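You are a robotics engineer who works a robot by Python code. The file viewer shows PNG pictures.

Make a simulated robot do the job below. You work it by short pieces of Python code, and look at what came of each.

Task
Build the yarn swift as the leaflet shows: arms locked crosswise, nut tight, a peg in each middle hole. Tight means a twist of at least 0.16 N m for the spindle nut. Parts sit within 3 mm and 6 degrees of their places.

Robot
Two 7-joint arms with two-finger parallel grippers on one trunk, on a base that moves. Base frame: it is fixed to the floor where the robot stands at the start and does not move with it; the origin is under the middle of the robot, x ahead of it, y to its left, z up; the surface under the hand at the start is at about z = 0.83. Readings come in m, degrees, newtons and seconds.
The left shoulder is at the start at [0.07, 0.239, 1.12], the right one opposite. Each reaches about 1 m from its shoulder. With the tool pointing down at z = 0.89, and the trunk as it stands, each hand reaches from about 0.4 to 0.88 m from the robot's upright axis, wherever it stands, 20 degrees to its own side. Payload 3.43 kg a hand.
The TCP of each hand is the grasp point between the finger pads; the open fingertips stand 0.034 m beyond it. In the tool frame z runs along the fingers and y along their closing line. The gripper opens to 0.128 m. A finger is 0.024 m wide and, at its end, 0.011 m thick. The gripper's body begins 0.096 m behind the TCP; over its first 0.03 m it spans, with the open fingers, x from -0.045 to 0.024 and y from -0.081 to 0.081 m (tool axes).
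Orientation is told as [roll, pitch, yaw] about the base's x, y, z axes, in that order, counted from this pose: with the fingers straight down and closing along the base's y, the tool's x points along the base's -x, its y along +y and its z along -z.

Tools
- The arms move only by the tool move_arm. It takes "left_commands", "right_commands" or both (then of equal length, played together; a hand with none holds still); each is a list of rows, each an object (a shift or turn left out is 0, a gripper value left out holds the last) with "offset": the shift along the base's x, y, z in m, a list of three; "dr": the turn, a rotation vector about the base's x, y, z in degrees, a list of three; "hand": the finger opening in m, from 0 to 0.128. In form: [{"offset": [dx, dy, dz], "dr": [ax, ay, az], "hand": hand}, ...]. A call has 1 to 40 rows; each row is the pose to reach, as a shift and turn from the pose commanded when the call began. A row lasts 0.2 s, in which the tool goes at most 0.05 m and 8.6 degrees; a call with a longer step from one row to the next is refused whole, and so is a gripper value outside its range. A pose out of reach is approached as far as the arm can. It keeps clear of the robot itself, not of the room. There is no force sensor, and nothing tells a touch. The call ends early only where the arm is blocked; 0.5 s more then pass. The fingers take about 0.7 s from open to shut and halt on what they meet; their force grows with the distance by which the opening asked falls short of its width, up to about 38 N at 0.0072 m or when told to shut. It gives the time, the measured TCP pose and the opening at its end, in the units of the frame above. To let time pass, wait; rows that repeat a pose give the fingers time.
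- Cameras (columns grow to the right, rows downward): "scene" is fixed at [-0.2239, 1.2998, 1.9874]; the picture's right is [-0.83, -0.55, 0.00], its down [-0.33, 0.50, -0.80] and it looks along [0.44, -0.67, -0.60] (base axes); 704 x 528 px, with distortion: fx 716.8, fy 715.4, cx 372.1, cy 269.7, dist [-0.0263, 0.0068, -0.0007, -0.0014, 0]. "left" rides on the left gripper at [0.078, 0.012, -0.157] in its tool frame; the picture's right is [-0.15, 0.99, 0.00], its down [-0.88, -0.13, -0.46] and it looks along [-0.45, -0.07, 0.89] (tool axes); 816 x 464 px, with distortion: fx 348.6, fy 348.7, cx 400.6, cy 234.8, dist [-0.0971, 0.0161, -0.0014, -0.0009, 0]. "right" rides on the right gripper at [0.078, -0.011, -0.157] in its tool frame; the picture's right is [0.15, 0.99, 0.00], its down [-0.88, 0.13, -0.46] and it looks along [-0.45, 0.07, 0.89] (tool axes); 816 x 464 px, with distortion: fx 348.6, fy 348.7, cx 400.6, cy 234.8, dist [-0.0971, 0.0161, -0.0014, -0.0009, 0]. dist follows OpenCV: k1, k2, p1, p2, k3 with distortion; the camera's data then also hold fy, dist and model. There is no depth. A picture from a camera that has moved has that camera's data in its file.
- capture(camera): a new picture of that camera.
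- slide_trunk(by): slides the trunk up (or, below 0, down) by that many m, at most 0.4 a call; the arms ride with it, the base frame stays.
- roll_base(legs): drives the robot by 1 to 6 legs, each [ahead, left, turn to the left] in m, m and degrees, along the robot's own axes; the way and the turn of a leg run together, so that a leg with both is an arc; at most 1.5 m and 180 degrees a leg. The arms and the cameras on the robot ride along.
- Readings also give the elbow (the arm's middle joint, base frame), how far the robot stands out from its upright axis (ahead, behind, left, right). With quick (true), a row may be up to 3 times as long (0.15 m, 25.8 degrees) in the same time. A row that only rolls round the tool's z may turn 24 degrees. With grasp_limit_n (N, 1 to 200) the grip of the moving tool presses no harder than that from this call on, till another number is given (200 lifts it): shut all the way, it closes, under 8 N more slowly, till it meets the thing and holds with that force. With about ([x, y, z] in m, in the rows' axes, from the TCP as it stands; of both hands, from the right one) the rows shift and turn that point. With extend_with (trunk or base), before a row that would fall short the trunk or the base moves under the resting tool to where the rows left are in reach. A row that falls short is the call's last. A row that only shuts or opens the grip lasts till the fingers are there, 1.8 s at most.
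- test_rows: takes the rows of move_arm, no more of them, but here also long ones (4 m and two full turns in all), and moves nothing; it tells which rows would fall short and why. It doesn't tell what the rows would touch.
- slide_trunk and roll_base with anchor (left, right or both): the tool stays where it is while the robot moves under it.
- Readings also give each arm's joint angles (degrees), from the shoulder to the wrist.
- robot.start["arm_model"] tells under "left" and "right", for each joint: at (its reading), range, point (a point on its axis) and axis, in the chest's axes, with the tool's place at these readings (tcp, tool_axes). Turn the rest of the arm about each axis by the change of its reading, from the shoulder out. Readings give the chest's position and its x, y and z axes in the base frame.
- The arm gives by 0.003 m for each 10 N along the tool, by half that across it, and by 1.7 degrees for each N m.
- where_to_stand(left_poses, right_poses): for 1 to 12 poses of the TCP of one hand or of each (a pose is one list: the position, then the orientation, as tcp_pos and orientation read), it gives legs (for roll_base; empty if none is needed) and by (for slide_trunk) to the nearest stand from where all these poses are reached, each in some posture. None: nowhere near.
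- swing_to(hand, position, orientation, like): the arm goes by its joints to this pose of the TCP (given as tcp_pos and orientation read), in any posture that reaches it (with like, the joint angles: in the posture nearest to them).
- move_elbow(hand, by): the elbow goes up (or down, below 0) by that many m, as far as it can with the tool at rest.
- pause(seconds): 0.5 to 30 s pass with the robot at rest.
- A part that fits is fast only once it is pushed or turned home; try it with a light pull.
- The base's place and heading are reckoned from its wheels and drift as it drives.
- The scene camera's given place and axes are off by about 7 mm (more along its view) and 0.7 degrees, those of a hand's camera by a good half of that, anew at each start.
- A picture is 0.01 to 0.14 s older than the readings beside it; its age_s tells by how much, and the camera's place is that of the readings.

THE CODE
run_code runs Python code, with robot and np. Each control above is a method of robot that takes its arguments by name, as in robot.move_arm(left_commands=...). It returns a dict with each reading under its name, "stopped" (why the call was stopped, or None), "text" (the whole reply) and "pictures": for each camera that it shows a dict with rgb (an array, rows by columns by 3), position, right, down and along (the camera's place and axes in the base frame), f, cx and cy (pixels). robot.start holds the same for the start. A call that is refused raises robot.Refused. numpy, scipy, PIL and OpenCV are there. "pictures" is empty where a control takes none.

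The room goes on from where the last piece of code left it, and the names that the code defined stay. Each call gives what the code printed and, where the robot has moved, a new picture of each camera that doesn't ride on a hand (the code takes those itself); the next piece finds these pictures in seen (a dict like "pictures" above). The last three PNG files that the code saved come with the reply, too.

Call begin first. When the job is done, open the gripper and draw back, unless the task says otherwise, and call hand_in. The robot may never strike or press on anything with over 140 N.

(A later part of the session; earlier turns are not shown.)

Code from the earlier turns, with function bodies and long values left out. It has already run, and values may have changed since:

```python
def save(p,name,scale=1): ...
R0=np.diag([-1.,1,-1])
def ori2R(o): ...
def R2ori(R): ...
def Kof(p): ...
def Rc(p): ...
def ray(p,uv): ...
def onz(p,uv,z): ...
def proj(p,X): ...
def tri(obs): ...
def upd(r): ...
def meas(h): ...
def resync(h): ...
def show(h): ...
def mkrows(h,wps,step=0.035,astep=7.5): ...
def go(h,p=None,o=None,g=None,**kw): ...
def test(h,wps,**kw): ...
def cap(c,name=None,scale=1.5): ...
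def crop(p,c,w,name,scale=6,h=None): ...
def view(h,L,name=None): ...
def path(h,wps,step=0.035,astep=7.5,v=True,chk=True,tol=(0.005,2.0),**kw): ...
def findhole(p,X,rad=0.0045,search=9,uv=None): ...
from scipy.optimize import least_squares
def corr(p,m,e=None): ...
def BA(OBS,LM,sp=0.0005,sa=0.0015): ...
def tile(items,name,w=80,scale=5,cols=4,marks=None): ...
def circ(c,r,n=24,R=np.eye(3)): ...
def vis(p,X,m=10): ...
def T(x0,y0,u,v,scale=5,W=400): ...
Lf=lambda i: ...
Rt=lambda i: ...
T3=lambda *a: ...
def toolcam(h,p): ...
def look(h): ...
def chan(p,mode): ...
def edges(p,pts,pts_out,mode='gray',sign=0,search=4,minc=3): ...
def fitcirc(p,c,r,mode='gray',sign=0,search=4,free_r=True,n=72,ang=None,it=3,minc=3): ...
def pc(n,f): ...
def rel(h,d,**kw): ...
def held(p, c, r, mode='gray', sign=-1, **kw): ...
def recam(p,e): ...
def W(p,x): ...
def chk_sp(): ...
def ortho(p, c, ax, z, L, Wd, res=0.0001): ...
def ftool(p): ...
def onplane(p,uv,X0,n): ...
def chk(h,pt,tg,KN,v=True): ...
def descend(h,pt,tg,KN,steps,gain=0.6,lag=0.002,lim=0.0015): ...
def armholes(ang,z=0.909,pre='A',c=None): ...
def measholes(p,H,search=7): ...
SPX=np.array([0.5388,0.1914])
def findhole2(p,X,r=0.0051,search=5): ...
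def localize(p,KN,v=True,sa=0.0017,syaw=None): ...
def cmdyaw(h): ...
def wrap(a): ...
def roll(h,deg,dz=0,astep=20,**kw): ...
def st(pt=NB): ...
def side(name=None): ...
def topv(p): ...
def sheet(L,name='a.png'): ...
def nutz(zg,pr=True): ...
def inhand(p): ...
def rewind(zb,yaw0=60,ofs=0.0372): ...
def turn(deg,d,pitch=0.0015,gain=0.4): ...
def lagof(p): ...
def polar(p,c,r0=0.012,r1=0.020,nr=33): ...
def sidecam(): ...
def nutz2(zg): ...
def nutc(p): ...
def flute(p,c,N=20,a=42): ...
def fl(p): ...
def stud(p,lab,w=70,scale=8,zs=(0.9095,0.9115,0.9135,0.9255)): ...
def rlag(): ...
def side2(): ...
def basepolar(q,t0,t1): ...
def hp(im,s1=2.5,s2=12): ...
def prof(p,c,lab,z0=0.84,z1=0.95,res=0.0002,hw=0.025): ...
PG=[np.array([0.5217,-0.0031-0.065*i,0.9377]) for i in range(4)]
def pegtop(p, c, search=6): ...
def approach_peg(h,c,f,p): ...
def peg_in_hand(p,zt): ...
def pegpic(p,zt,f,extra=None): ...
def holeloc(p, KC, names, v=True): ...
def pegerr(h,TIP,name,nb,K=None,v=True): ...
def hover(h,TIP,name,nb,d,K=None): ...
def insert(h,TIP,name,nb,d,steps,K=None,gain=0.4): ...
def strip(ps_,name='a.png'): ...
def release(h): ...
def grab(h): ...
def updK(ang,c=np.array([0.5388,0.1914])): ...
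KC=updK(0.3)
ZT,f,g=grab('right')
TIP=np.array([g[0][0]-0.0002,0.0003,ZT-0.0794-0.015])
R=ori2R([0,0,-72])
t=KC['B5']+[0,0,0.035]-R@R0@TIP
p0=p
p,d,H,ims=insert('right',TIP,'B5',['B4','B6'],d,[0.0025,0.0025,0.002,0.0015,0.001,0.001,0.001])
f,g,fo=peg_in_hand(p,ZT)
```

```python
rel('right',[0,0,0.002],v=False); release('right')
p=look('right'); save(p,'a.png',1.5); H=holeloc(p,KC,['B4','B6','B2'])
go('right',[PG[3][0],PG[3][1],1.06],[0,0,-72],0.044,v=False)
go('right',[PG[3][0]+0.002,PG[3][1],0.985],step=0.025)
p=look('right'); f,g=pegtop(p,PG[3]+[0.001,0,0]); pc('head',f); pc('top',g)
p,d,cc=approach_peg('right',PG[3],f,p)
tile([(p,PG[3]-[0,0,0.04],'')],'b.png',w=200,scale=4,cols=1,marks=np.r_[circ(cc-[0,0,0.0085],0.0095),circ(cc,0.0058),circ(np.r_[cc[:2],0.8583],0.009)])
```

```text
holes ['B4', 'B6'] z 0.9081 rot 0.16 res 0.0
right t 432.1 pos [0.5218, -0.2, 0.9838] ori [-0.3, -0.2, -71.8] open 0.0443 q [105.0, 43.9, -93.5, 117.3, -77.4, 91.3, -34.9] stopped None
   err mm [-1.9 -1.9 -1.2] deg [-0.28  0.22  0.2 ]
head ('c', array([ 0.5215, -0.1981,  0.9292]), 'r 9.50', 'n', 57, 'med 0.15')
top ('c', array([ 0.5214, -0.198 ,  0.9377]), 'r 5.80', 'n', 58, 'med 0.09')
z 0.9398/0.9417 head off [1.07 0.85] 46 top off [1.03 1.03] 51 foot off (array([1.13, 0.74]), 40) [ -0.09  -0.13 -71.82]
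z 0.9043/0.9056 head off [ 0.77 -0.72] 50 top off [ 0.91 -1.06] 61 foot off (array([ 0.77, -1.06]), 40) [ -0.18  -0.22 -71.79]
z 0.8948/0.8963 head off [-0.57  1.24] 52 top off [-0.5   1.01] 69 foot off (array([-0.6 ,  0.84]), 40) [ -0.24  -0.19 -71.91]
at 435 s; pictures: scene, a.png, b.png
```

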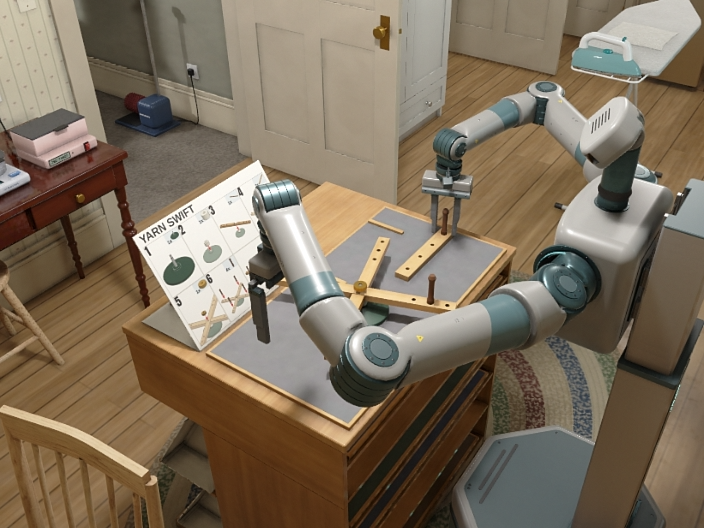

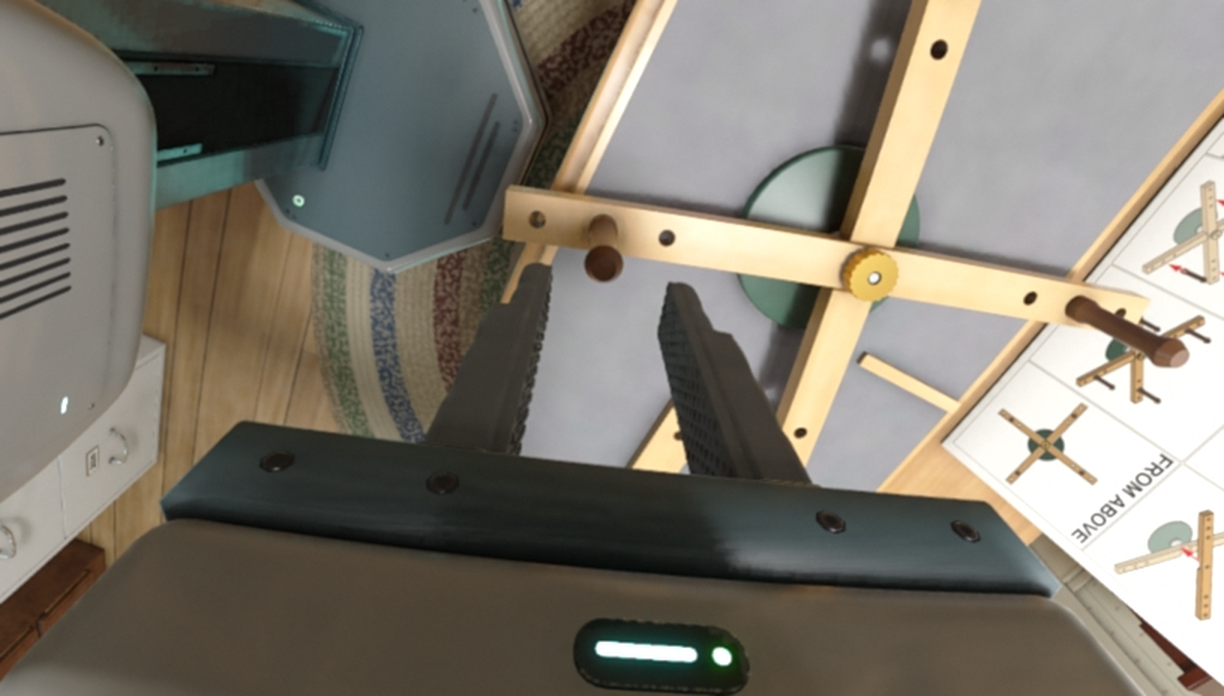

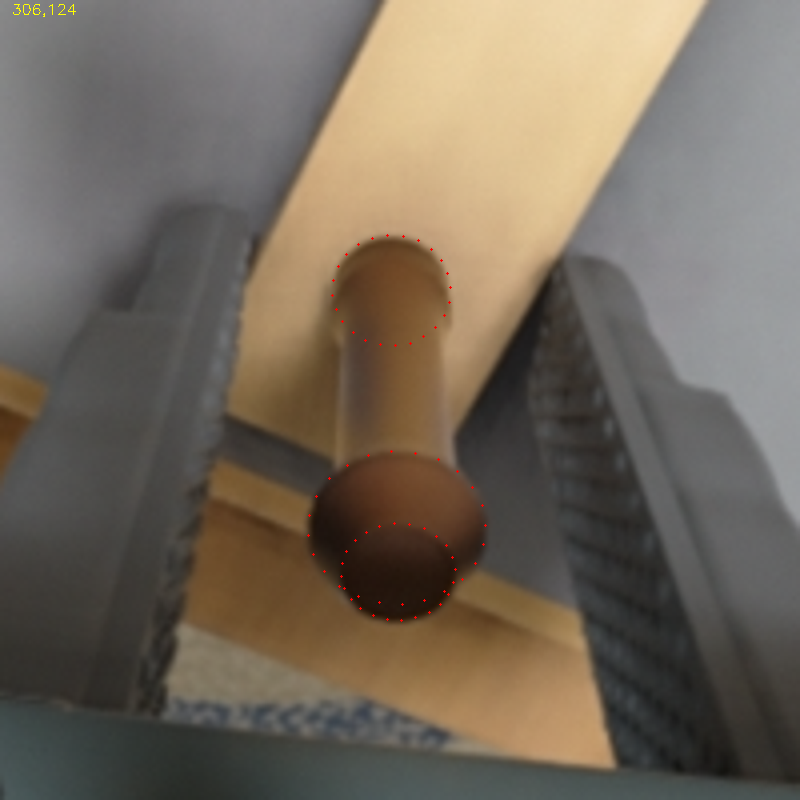

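```python
rel('right',[0.5*d[0],0.5*d[1],0],v=False)
ZT,f,g=grab('right')
rel('right',[0,0,0.11],step=0.03,v=False)
TIP=np.array([g[0][0]-0.0007,0.0004,ZT-0.0794-0.015])
R=ori2R([0,0,18]); t=KC['A1']+[0,0,0.035]-R@R0@TIP
go('right',np.r_[t[:2],1.035],R); go('right',t,step=0.02)
p,d,H=pegerr('right',TIP,'A1',['A0','A1','A2']); save(p,'b.png',1.5); peg_in_hand(p,ZT); print(TIP)
```

```text
0.04264217438829787 0.0175
  in hand: head [0.98 1.82] 22 top [1.   0.58] 54 foot (array([-0.12,  0.32]), 28)
  in hand: head [0.77 1.95] 23 top [1.02 0.61] 53 foot (array([1.72, 2.04]), 27)
  in hand: head [0.56 1.86] 22 top [1.   0.62] 51 foot (array([-1.15, -1.1 ]), 20)
right t 442.0 pos [0.5892, 0.0282, 1.0351] ori [0.0, -0.4, 18.2] open 0.0175 q [102.8, 11.6, -84.7, 88.5, -78.1, 97.8, -120.0] stopped None
   err mm [-2.3 -1.1  0.1] deg [ 0.12 -0.38  0.2 ]
right t 442.9 pos [0.5885, 0.0284, 0.9976] ori [-0.1, -0.3, 18.3] open 0.0175 q [99.9, 12.0, -86.3, 90.5, -80.8, 95.4, -118.9] stopped None
   err mm [-3.  -0.9  1.6] deg [-0.   -0.32  0.3 ]
   holes ['A0', 'A1', 'A2'] z 0.9086 rot 0.00 res 0.04
   tip over hole 35.0 mm; err mm [0.26 1.4 ] tool xy [0.48 1.31] ori [-0.1  -0.33 18.19] cmdz 0.9960 open 0.0175
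  in hand: head [-0.51  1.28] 21 top [0.96 0.52] 52 foot (array([ 0.13, -0.17]), 28)
[ 0.0003  0.0004 -0.0518]
at 443 s; pictures: scene, a.png, b.png
```

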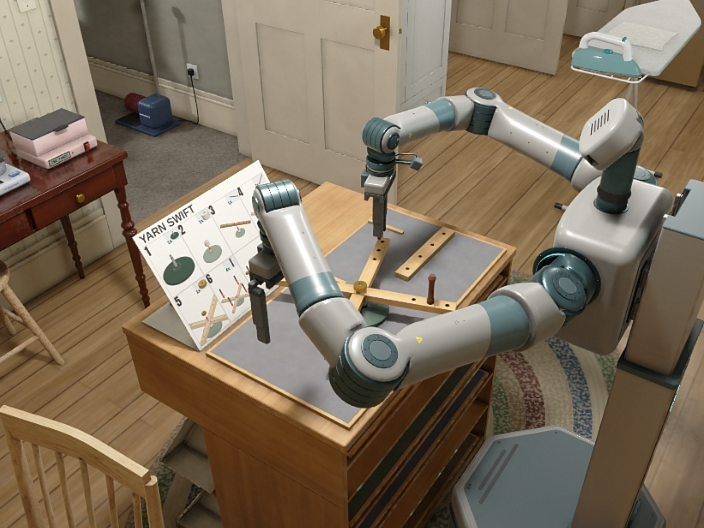

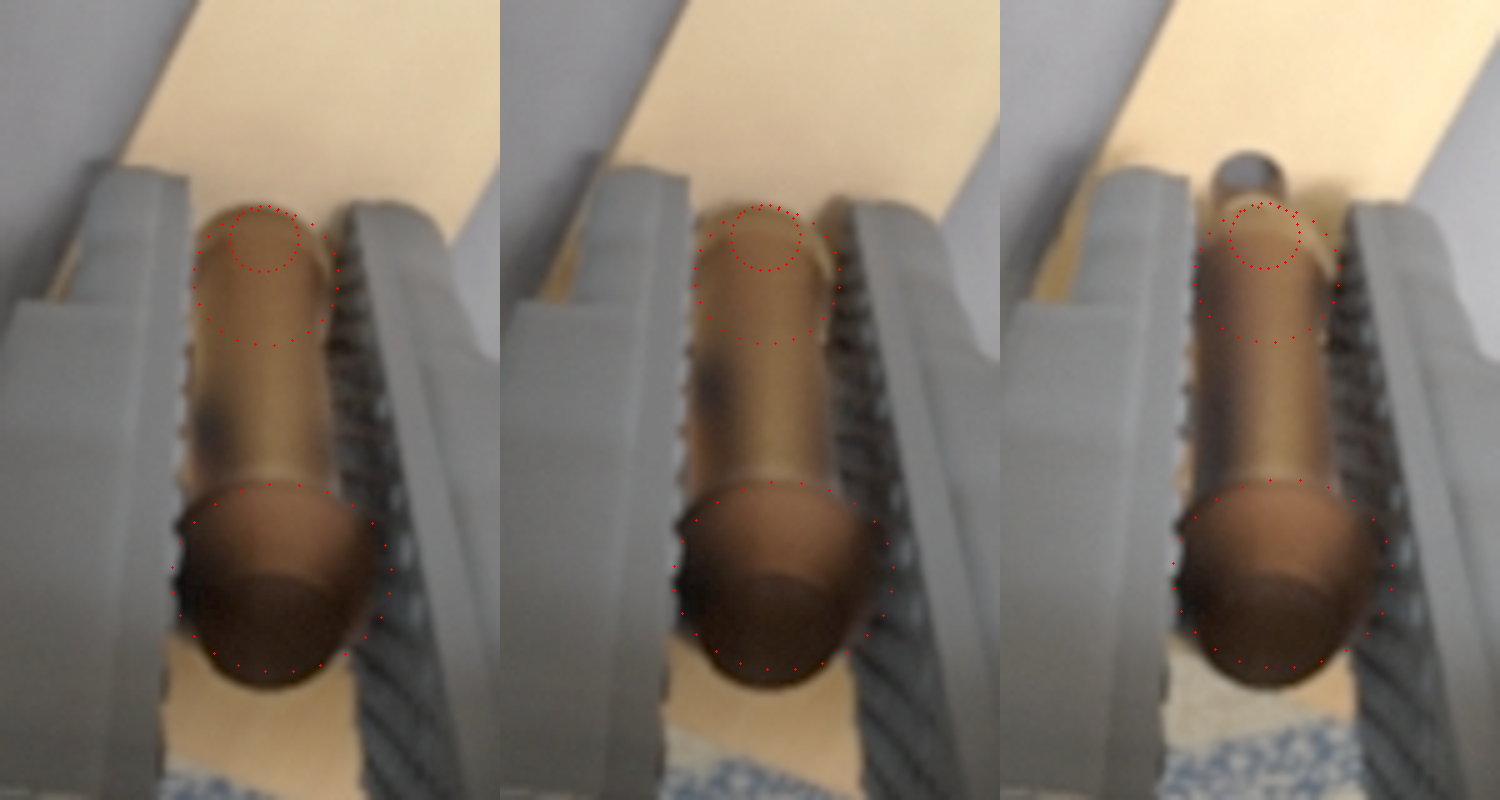

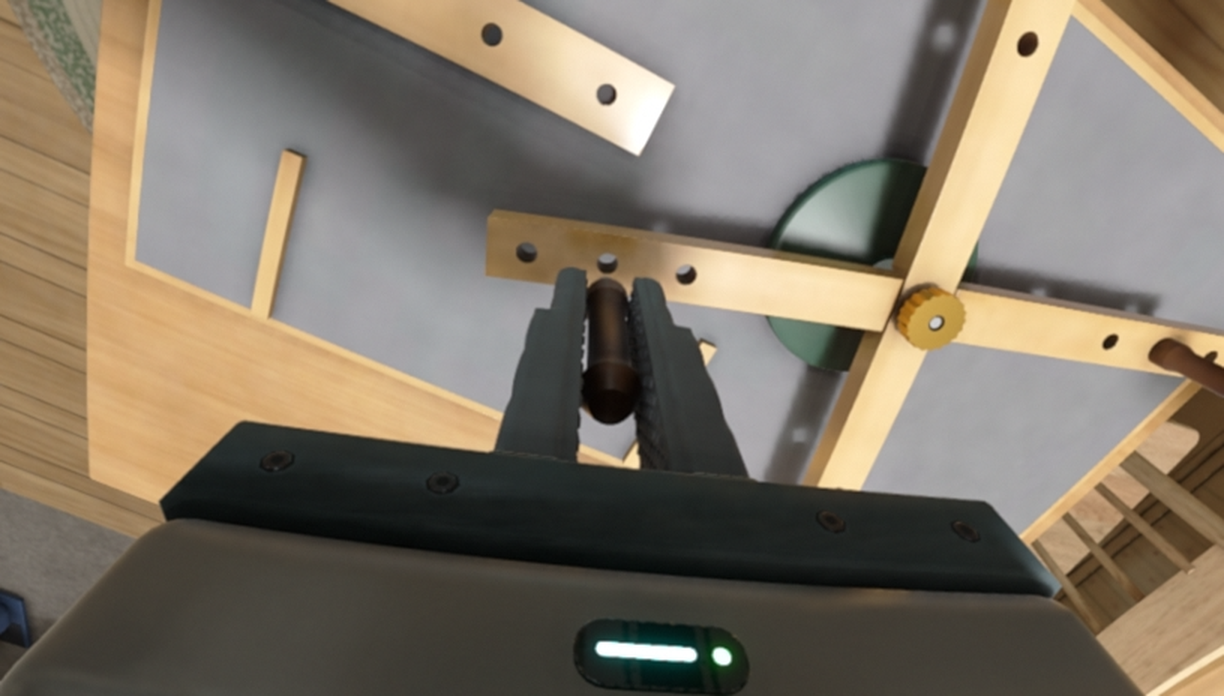

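```python
TIP[:2]=[0.0001,0.0003]
p,d,H=hover('right',TIP,'A1',['A0','A2'],d); p0=p
if np.linalg.norm(d[:2])<0.0007:
    p,d,H,ims=insert('right',TIP,'A1',['A0','A2'],d,[0.002,0.002,0.002,0.002,0.002])
    strip([p0]+ims)
```

```text
holes ['A0', 'A2'] z 0.9099 rot -0.12 res 0.0
   tip over hole 8.2 mm; err mm [0.52 1.6 ] tool xy [0.94 1.38] ori [-0.18 -0.36 18.1 ] cmdz 0.9709 open 0.0175
   holes ['A0', 'A2'] z 0.9092 rot 0.00 res 0.0
   tip over hole 3.7 mm; err mm [0.07 0.82] tool xy [0.31 0.77] ori [-0.19 -0.28 18.19] cmdz 0.9667 open 0.0175
   holes ['A0', 'A2'] z 0.9101 rot -0.21 res 0.0
   tip over hole 3.7 mm; err mm [ 0.48 -0.52] tool xy [ 0.28 -0.63] ori [-0.09 -0.22 18.08] cmdz 0.9659 open 0.0175
   holes ['A0', 'A2'] z 0.9096 rot -0.08 res 0.0
   tip over hole 2.9 mm; err mm [0.49 0.25] tool xy [0.53 0.09] ori [-0.02 -0.26 18.21] cmdz 0.9650 open 0.0175
   holes ['A0', 'A2'] z 0.9093 rot -0.11 res 0.0
   tip over hole 1.8 mm; err mm [ 0.29 -0.01] tool xy [ 0.27 -0.09] ori [-0.14 -0.21 18.14] cmdz 0.9646 open 0.0175
   holes ['A0', 'A2'] z 0.9094 rot -0.14 res 0.0
   tip over hole -0.1 mm; err mm [-0.45 -0.29] tool xy [-0.51 -0.14] ori [-0.13 -0.16 18.1 ] cmdz 0.9626 open 0.0175
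   holes ['A0', 'A2'] z 0.9104 rot 0.08 res 0.0
   tip over hole -2.1 mm; err mm [-0.15  0.3 ] tool xy [-0.04  0.33] ori [-0.06 -0.26 18.22] cmdz 0.9606 open 0.0175
   holes ['A0', 'A2'] z 0.9091 rot 0.03 res 0.0
   tip over hole -3.0 mm; err mm [-0.38  0.03] tool xy [-0.34  0.13] ori [-0.15 -0.31 18.15] cmdz 0.9586 open 0.0175
   holes ['A0', 'A2'] z 0.9108 rot -0.00 res 0.0
   tip over hole -6.5 mm; err mm [ 0.07 -0.12] tool xy [ 0.06 -0.14] ori [-0.05 -0.27 18.19] cmdz 0.9566 open 0.0175
   holes ['A0', 'A2'] z 0.9108 rot -0.13 res 0.0
   tip over hole -7.7 mm; err mm [ 0.36 -0.26] tool xy [ 0.31 -0.37] ori [-0.05 -0.34 18.11] cmdz 0.9546 open 0.0175
at 450 s; pictures: scene, a.png
```

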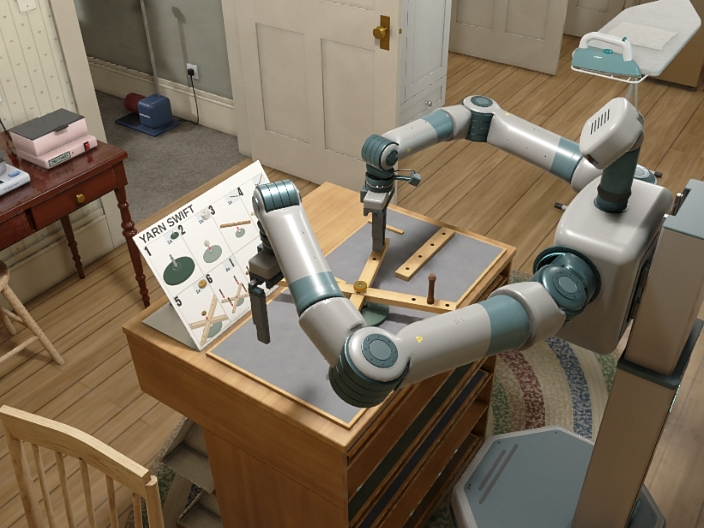

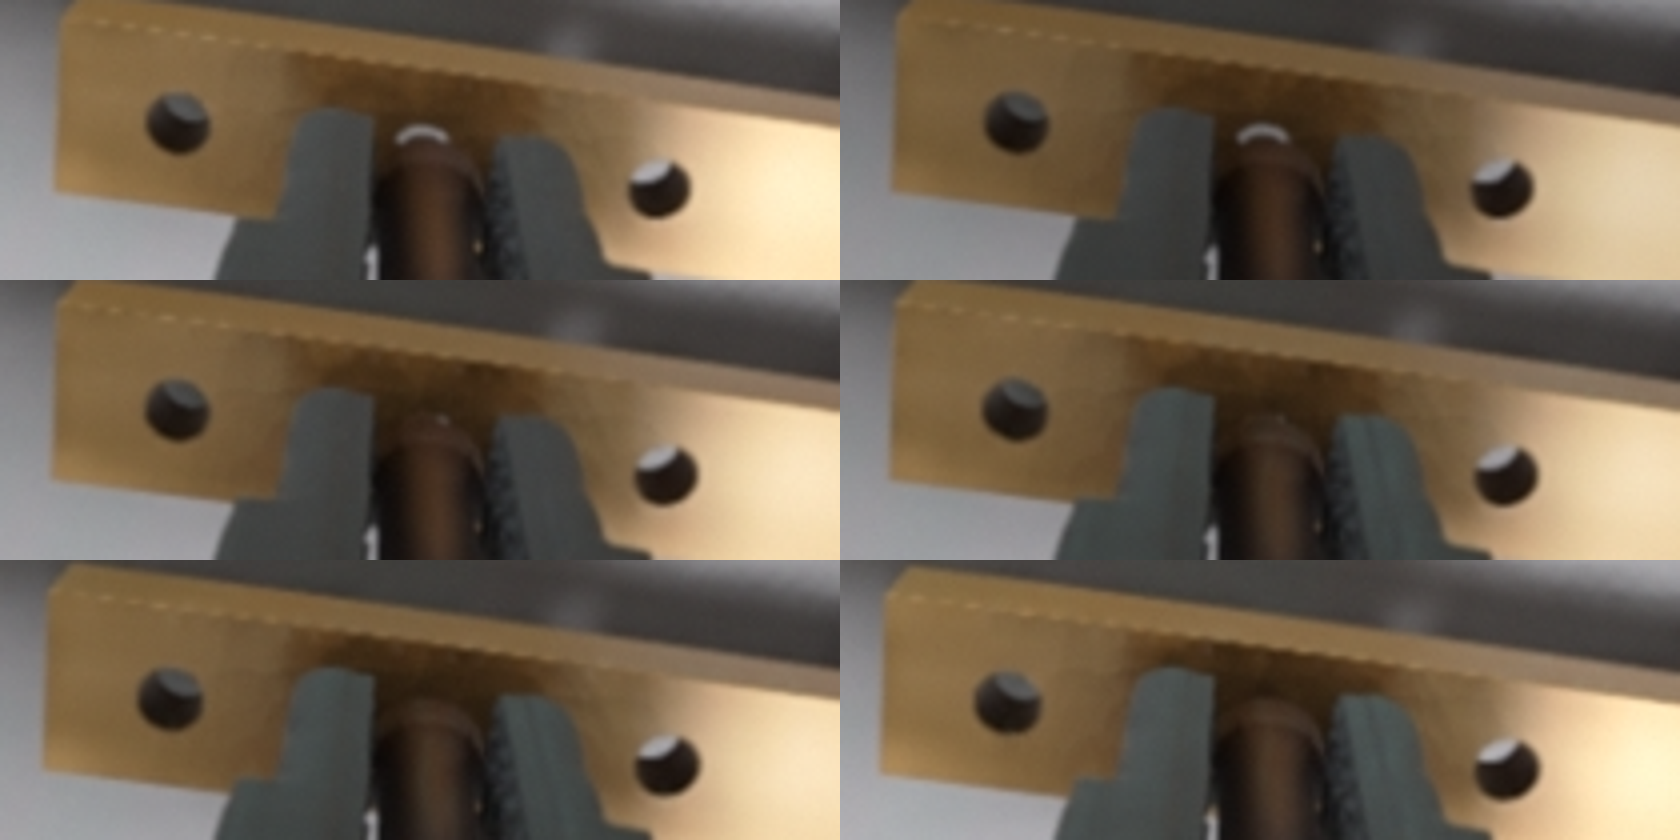

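```python
p,d,H,ims=insert('right',TIP,'A1',['A0','A2'],d,[0.0025,0.0025,0.0015,0.001,0.001,0.001])
f,g,fo=peg_in_hand(p,ZT); strip(ims[-4:])
```

```text
holes ['A0', 'A2'] z 0.9102 rot -0.10 res 0.0
   tip over hole -11.0 mm; err mm [-0.65  0.23] tool xy [-0.5   0.41] ori [-0.03 -0.23 18.11] cmdz 0.9521 open 0.0175
   holes ['A0', 'A2'] z 0.9090 rot -0.06 res 0.0
   tip over hole -12.8 mm; err mm [-0.04 -0.37] tool xy [-0.09 -0.37] ori [-0.14 -0.3  18.15] cmdz 0.9496 open 0.0175
   holes ['A0', 'A2'] z 0.9089 rot -0.22 res 0.0
   tip over hole -14.5 mm; err mm [ 0.03 -0.36] tool xy [-0.03 -0.38] ori [-0.12 -0.21 18.1 ] cmdz 0.9481 open 0.0175
   holes ['A0', 'A2'] z 0.9092 rot -0.20 res 0.0
   tip over hole -15.1 mm; err mm [-0.03 -0.37] tool xy [-0.08 -0.37] ori [-0.09 -0.26 18.14] cmdz 0.9471 open 0.0175
   holes ['A0', 'A2'] z 0.9092 rot -0.48 res 0.0
   tip over hole -15.3 mm; err mm [-0.14 -0.41] tool xy [-0.2  -0.38] ori [-0.12 -0.22 18.04] cmdz 0.9461 open 0.0175
   holes ['A0', 'A2'] z 0.9085 rot -0.49 res 0.0
   tip over hole -15.3 mm; err mm [-0.21 -0.36] tool xy [-0.24 -0.31] ori [-0.14 -0.25 18.18] cmdz 0.9451 open 0.0175
  in hand: head [-0.73  1.29] 28 top [0.96 0.45] 51 foot (array([-2.71,  2.38]), 13)
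at 454 s; pictures: scene, a.png
```

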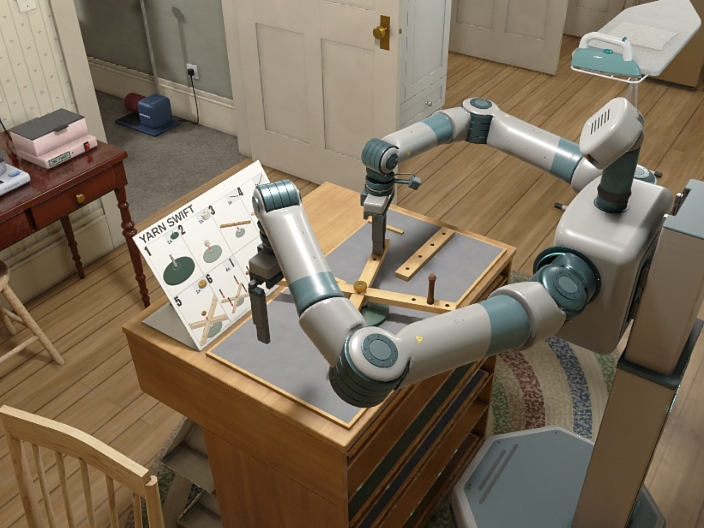

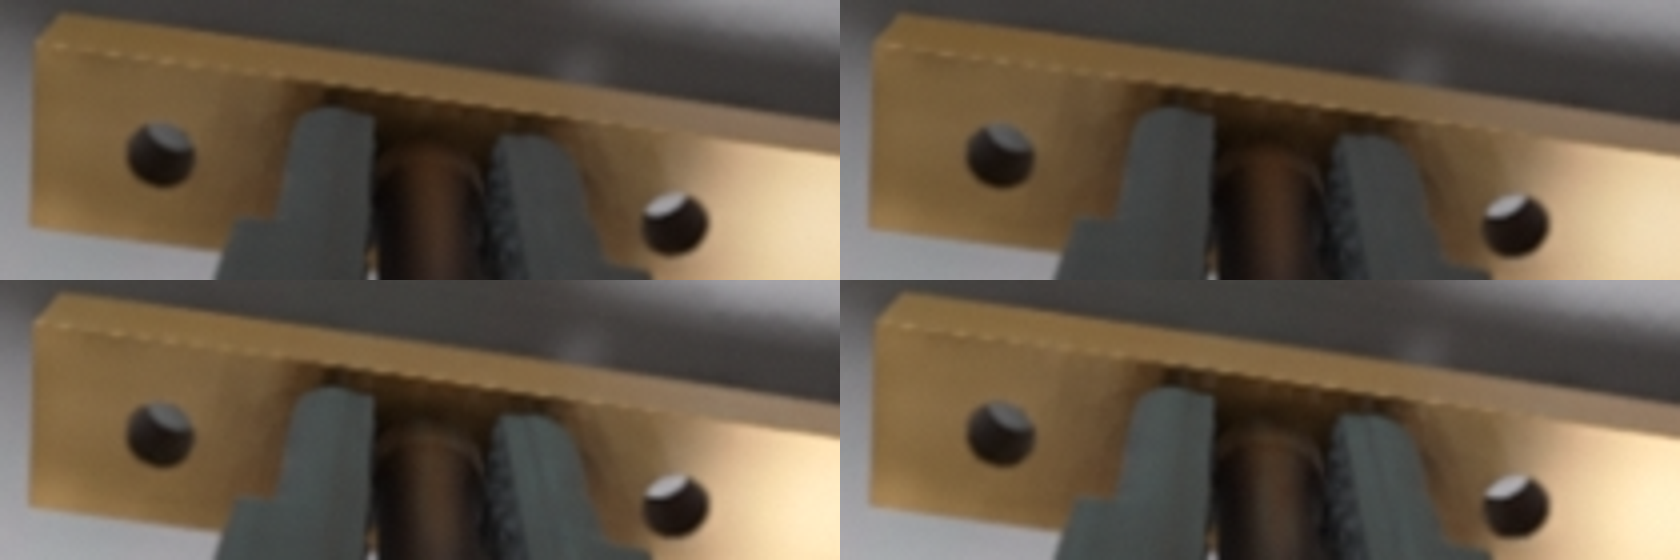

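```python
rel('right',[0,0,0.0015],v=False); release('right')
go('right',[0.56,0.14,1.13],[0,12,-25],0.128,tol=(0.006,2))
pT=localize(look('right'),KC,syaw=0.02); save(pT,'a.png',1.5)
go('right',[0.52,-0.17,1.10],[0,-25,40],tol=(0.006,2))
pS2=look('right'); save(np.ascontiguousarray(pS2['rgb'][::-1,::-1]),'c.png',1.5)
path('left',[([0.56,0.50,1.09],[0,-15,-60]),([0.58,0.49,1.03],[0,-48,-95])],tol=(0.006,2))
pS=look('left'); save(np.ascontiguousarray(pS['rgb'][::-1,::-1]),'b.png',2)
```

```text
right t 458.6 pos [0.5574, 0.1385, 1.1302] ori [-0.2, 11.9, -25.0] open 0.1278 q [110.1, -3.1, -82.5, 66.0, -61.9, 101.9, -80.0] stopped None
   err mm [-2.6 -1.5  0.2] deg [-0.22 -0.01  0.04]
  loc ['A2', 'B4'] dp [ 0.34 -0.03  0.05] dr [-0.   -0.01  0.34] rms 0.01
right t 461.3 pos [0.5152, -0.1719, 1.1013] ori [0.0, -24.9, 40.1] open 0.1278 q [103.3, 49.7, -71.0, 126.0, -81.4, 88.4, -140.7] stopped None
   err mm [-4.8 -1.9  1.3] deg [-0.06  0.08  0.1 ]
left t 465.7 pos [0.5807, 0.4884, 1.0309] ori [-0.1, -48.2, -94.6] open 0.1278 q [92.6, 68.2, -83.2, 67.6, 136.0, -99.9, -87.1] stopped None
   err mm [ 0.7 -1.6  0.9] deg [-0.19  0.08  0.33]
at 466 s; pictures: scene, a.png, c.png, b.png
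```

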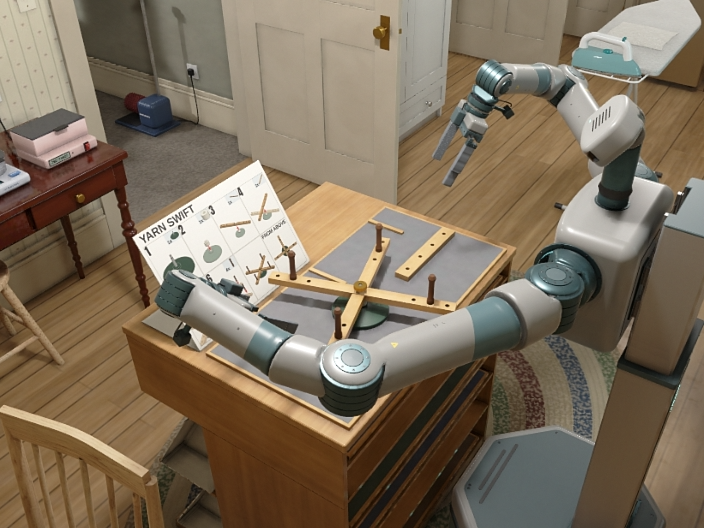

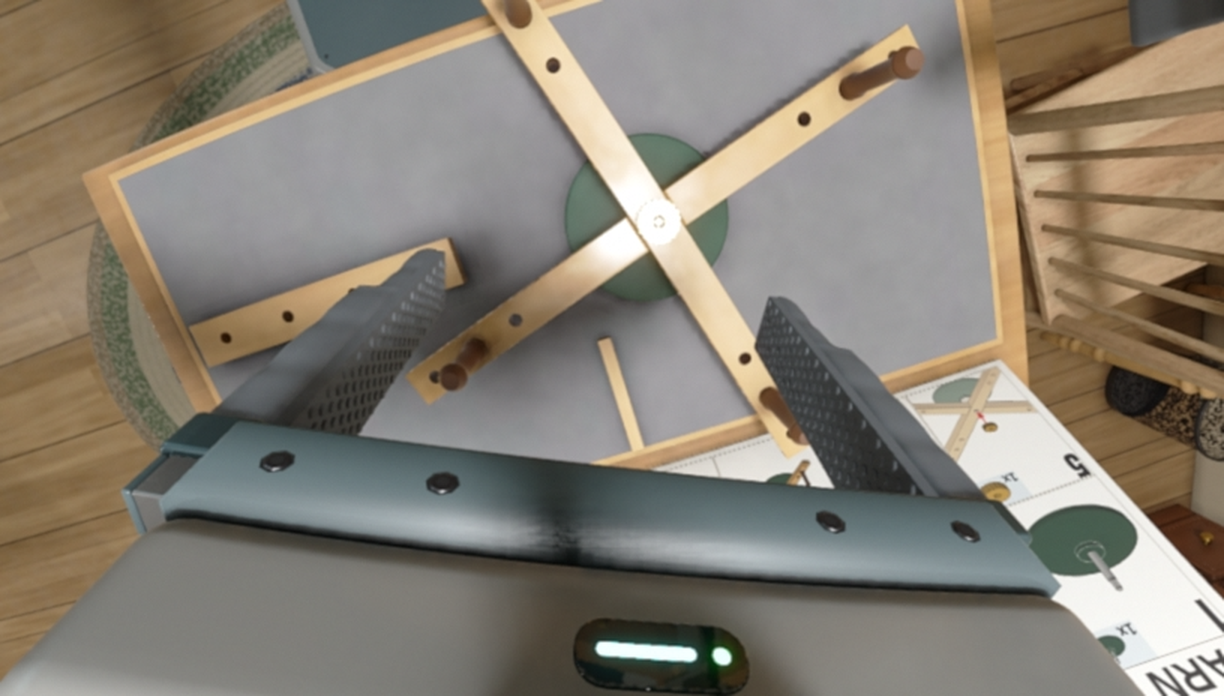

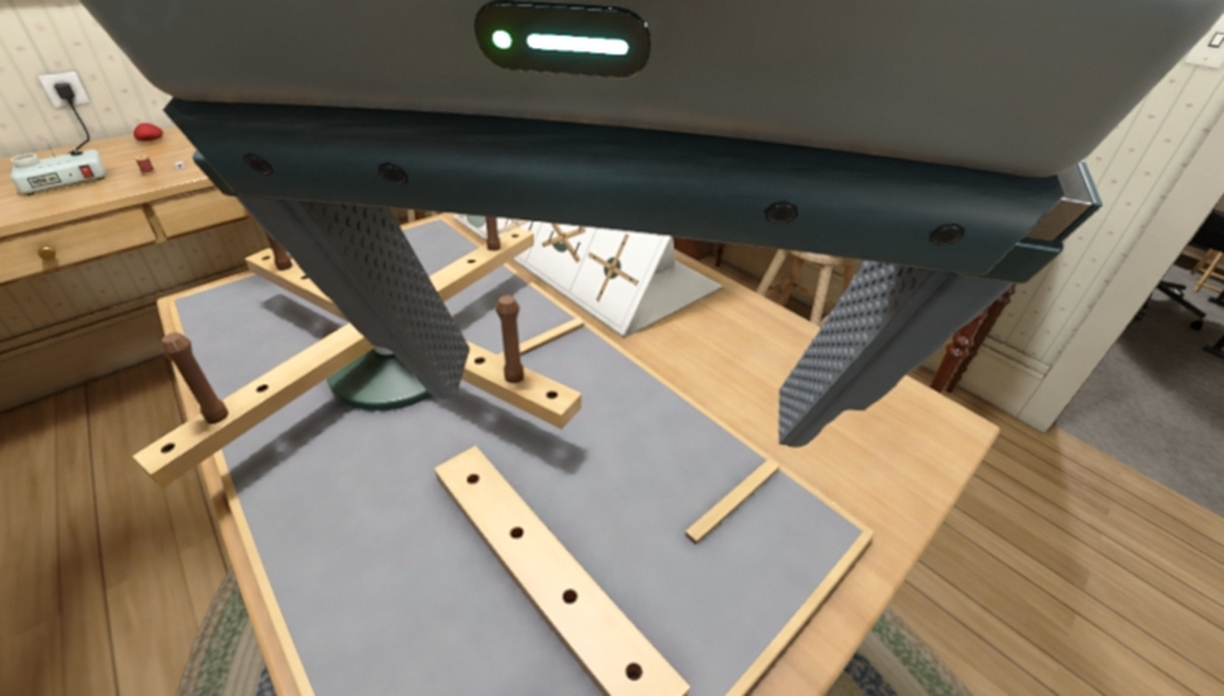

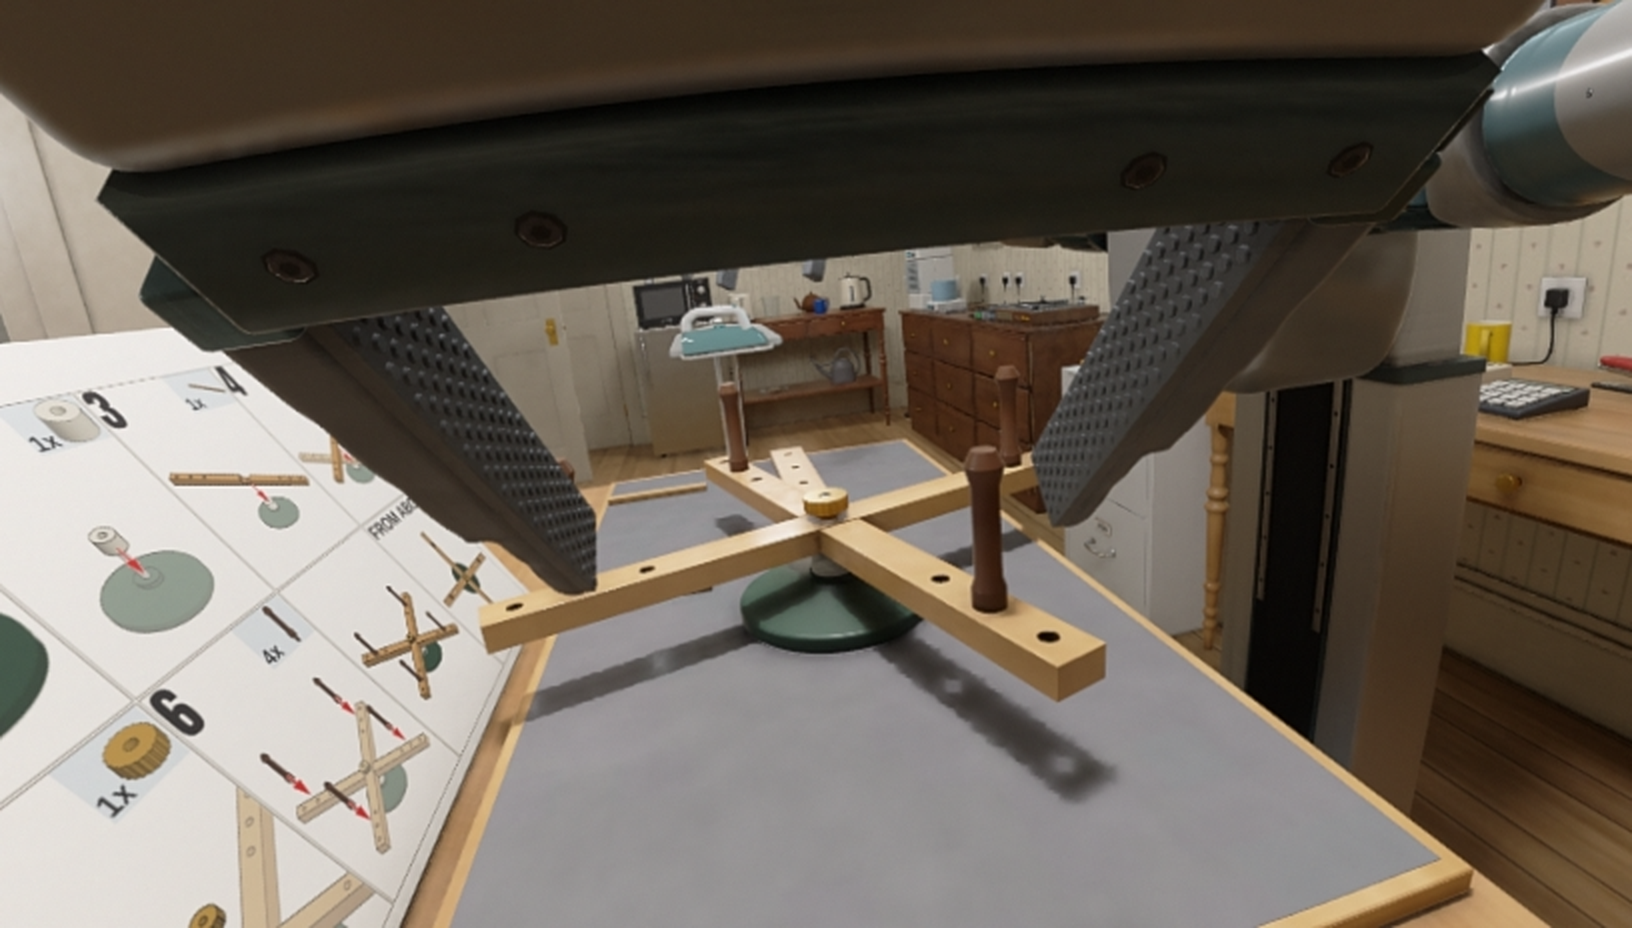

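```python
go('left',[0.575,0.47,1.05],[0,-58,-95],tol=(0.006,2),v=False)
pS=look('left'); save(np.ascontiguousarray(pS['rgb'][::-1,::-1]),'b.png',2)
KC=updK(0.0)
# locate the side camera against the free holes
def sidefit(q):
    ob=[]
    for nme in ('A4','A6','B0','B2','B4','A2','B6','A0'):
        X=KC[nme]; u=proj(q,X); g=q['rgb'][...,0].astype(np.float32)
        dist=(X-q['position'])@q['along']; w=int(0.0051*q['f']/dist*1.5)+3; hh=max(4,int(w*0.7))
        for it in range(2):
            x0,y0=int(round(u[0])),int(round(u[1])); m=g[y0-hh:y0+hh+1,x0-w:x0+w+1]; hi=np.median(m)
            m=np.clip(0.6*hi-m,0,0.3*hi); yy,xx=np.mgrid[y0-hh:y0+hh+1,x0-w:x0+w+1]
            if m.sum()<50: break
            u=np.array([(m*xx).sum(),(m*yy).sum()])/m.sum()
        if hi<120 or m.sum()<50 or m[0].sum()+m[-1].sum()+m[:,0].sum()+m[:,-1].sum()>0.03*m.sum(): continue
        ob.append((nme,X,u))
    f=lambda e:np.r_[(proj(recam(q,e),[o[1] for o in ob]).reshape(-1,2)-[o[2] for o in ob]).ravel()/0.25,e[:3]/0.002,e[3:]/np.array([0.003,0.003,0.01])]
    s=least_squares(f,np.zeros(6),x_scale=0.001,loss='soft_l1',f_scale=2)
    print([o[0] for o in ob],np.round(s.x[:3]*1000,1),np.round(np.degrees(s.x[3:]),2),'rms %.2f'%(np.sqrt(np.mean(s.fun[:-6]**2))*.25))
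    return recam(q,s.x)
qS=sidefit(pS)
save(np.hstack([prof(qS,KC[n],n,z0=0.89,z1=1.0) for n in ('A5','B1','B5','A1')]+[prof(qS,np.r_[SPX,0],'nut',z0=0.85,z1=0.96)]),'a.png',1.3)
```

```text
['A6', 'B0'] [ 1.3 -0.3  1.4] [-0.06 -0.09  0.03] rms 0.02
at 467 s; pictures: scene, b.png, a.png
```

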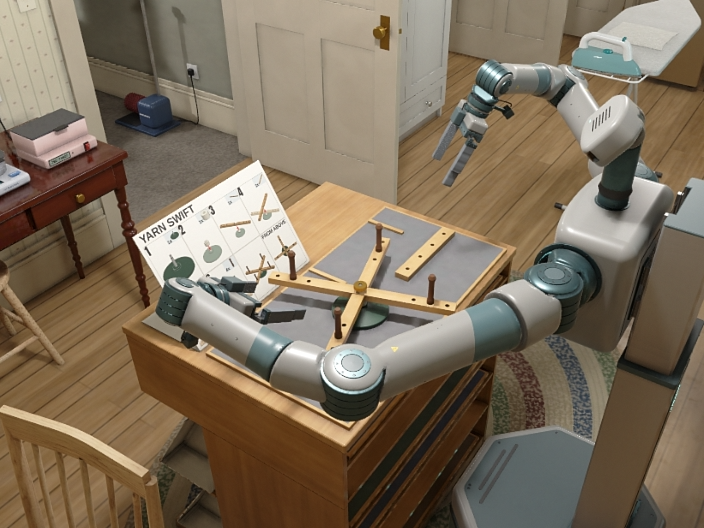

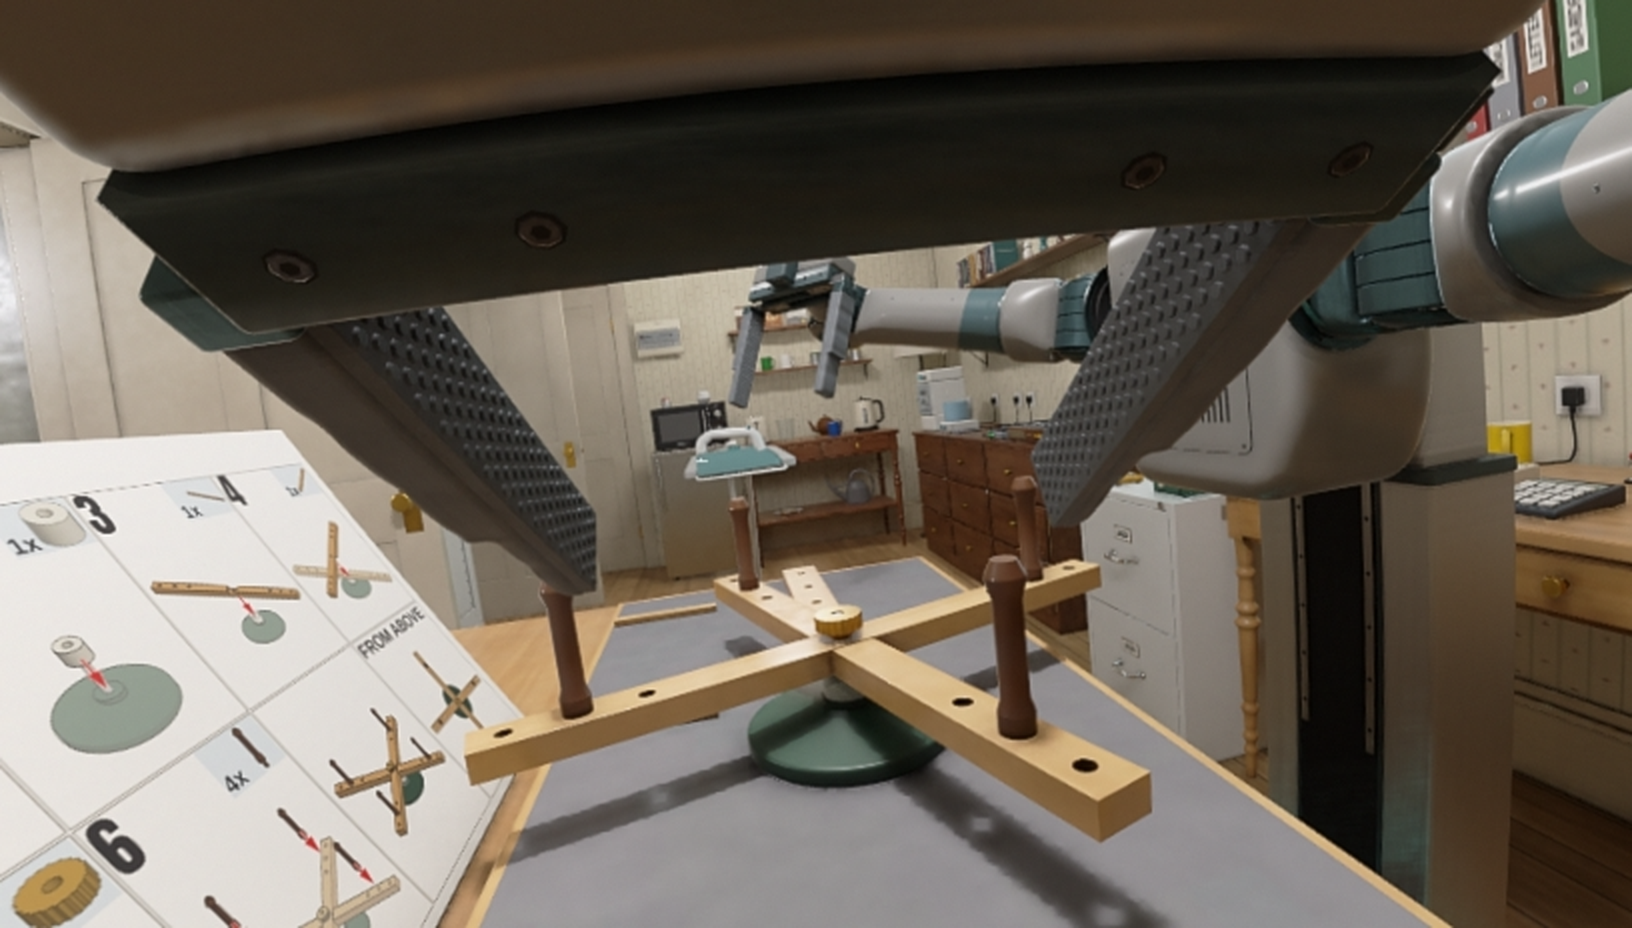

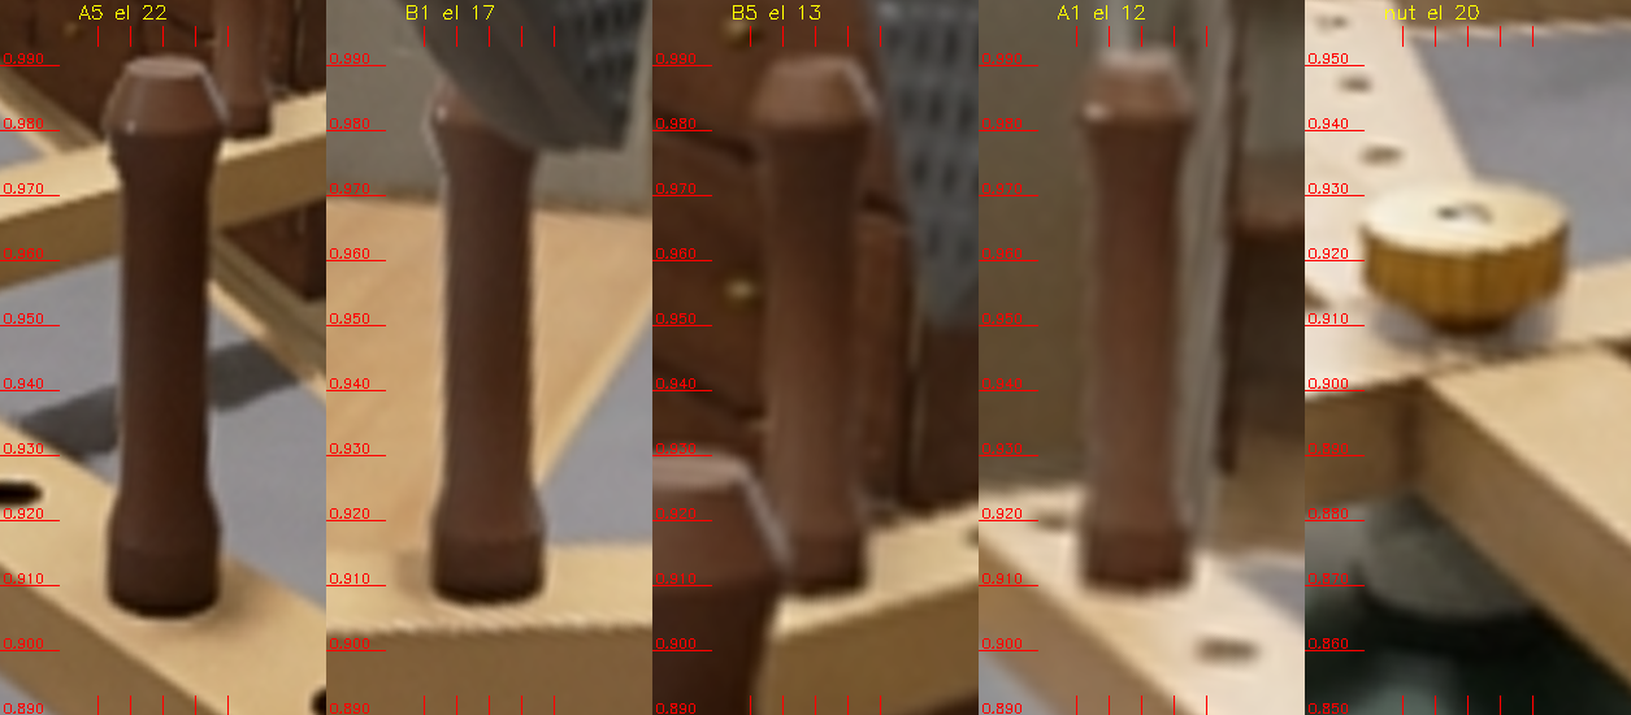

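```python
path('left',[([0.56,0.52,1.12],[0,-30,-70]),([0.48,0.56,1.14],[0,-20,0],0.128)],tol=(0.007,2))
go('right',[0.50,-0.30,1.13],[0,-10,0],0.128,tol=(0.007,2))
upd(robot.pause(seconds=2)); save(cap('scene'),'s.png',2)
```

```text
left t 470.4 pos [0.4796, 0.5596, 1.142] ori [0.0, -20.1, 0.0] open 0.1278 q [112.3, 83.9, -75.6, 107.6, 95.3, -105.6, 24.4] stopped None
   err mm [-0.4 -0.4  2. ] deg [ 0.  -0.1  0. ]
right t 472.3 pos [0.4978, -0.3015, 1.1282] ori [-0.2, -10.1, 0.0] open 0.1278 q [112.3, 56.7, -78.5, 119.0, -73.2, 105.6, -114.8] stopped None
   err mm [-2.2 -1.5 -1.8] deg [-0.2  -0.1  -0.03]
at 474 s; pictures: scene, s.png
```

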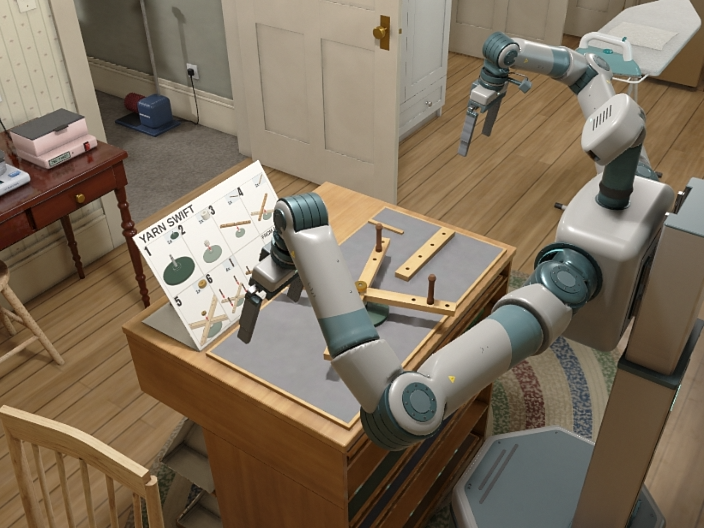

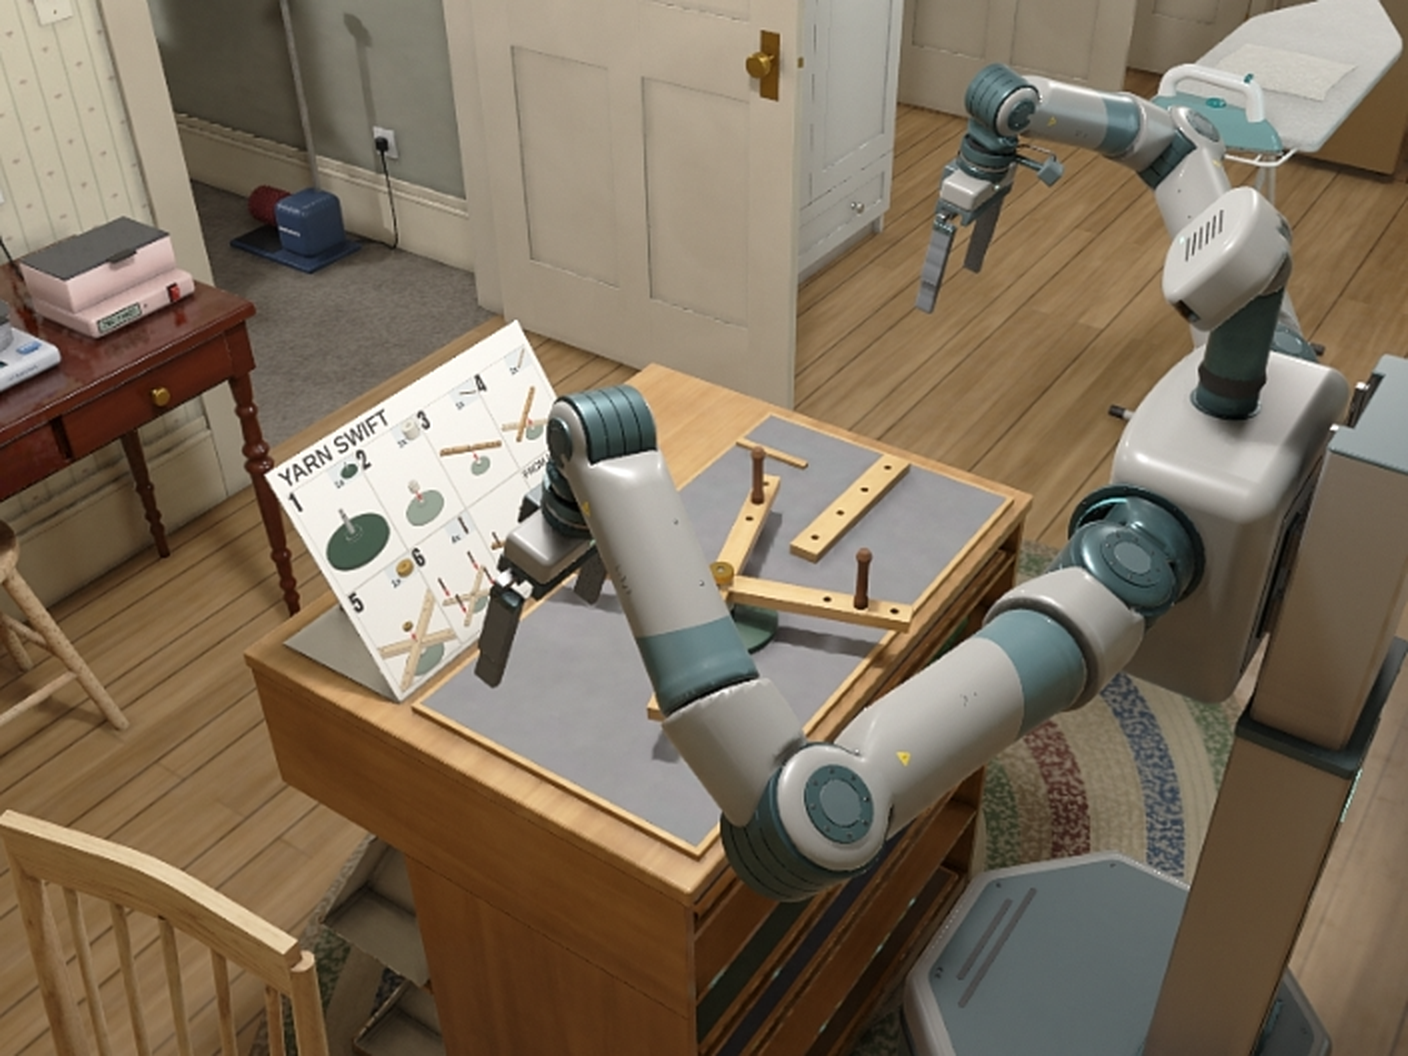

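Request:
hand_in()

```text
Handed in.
```

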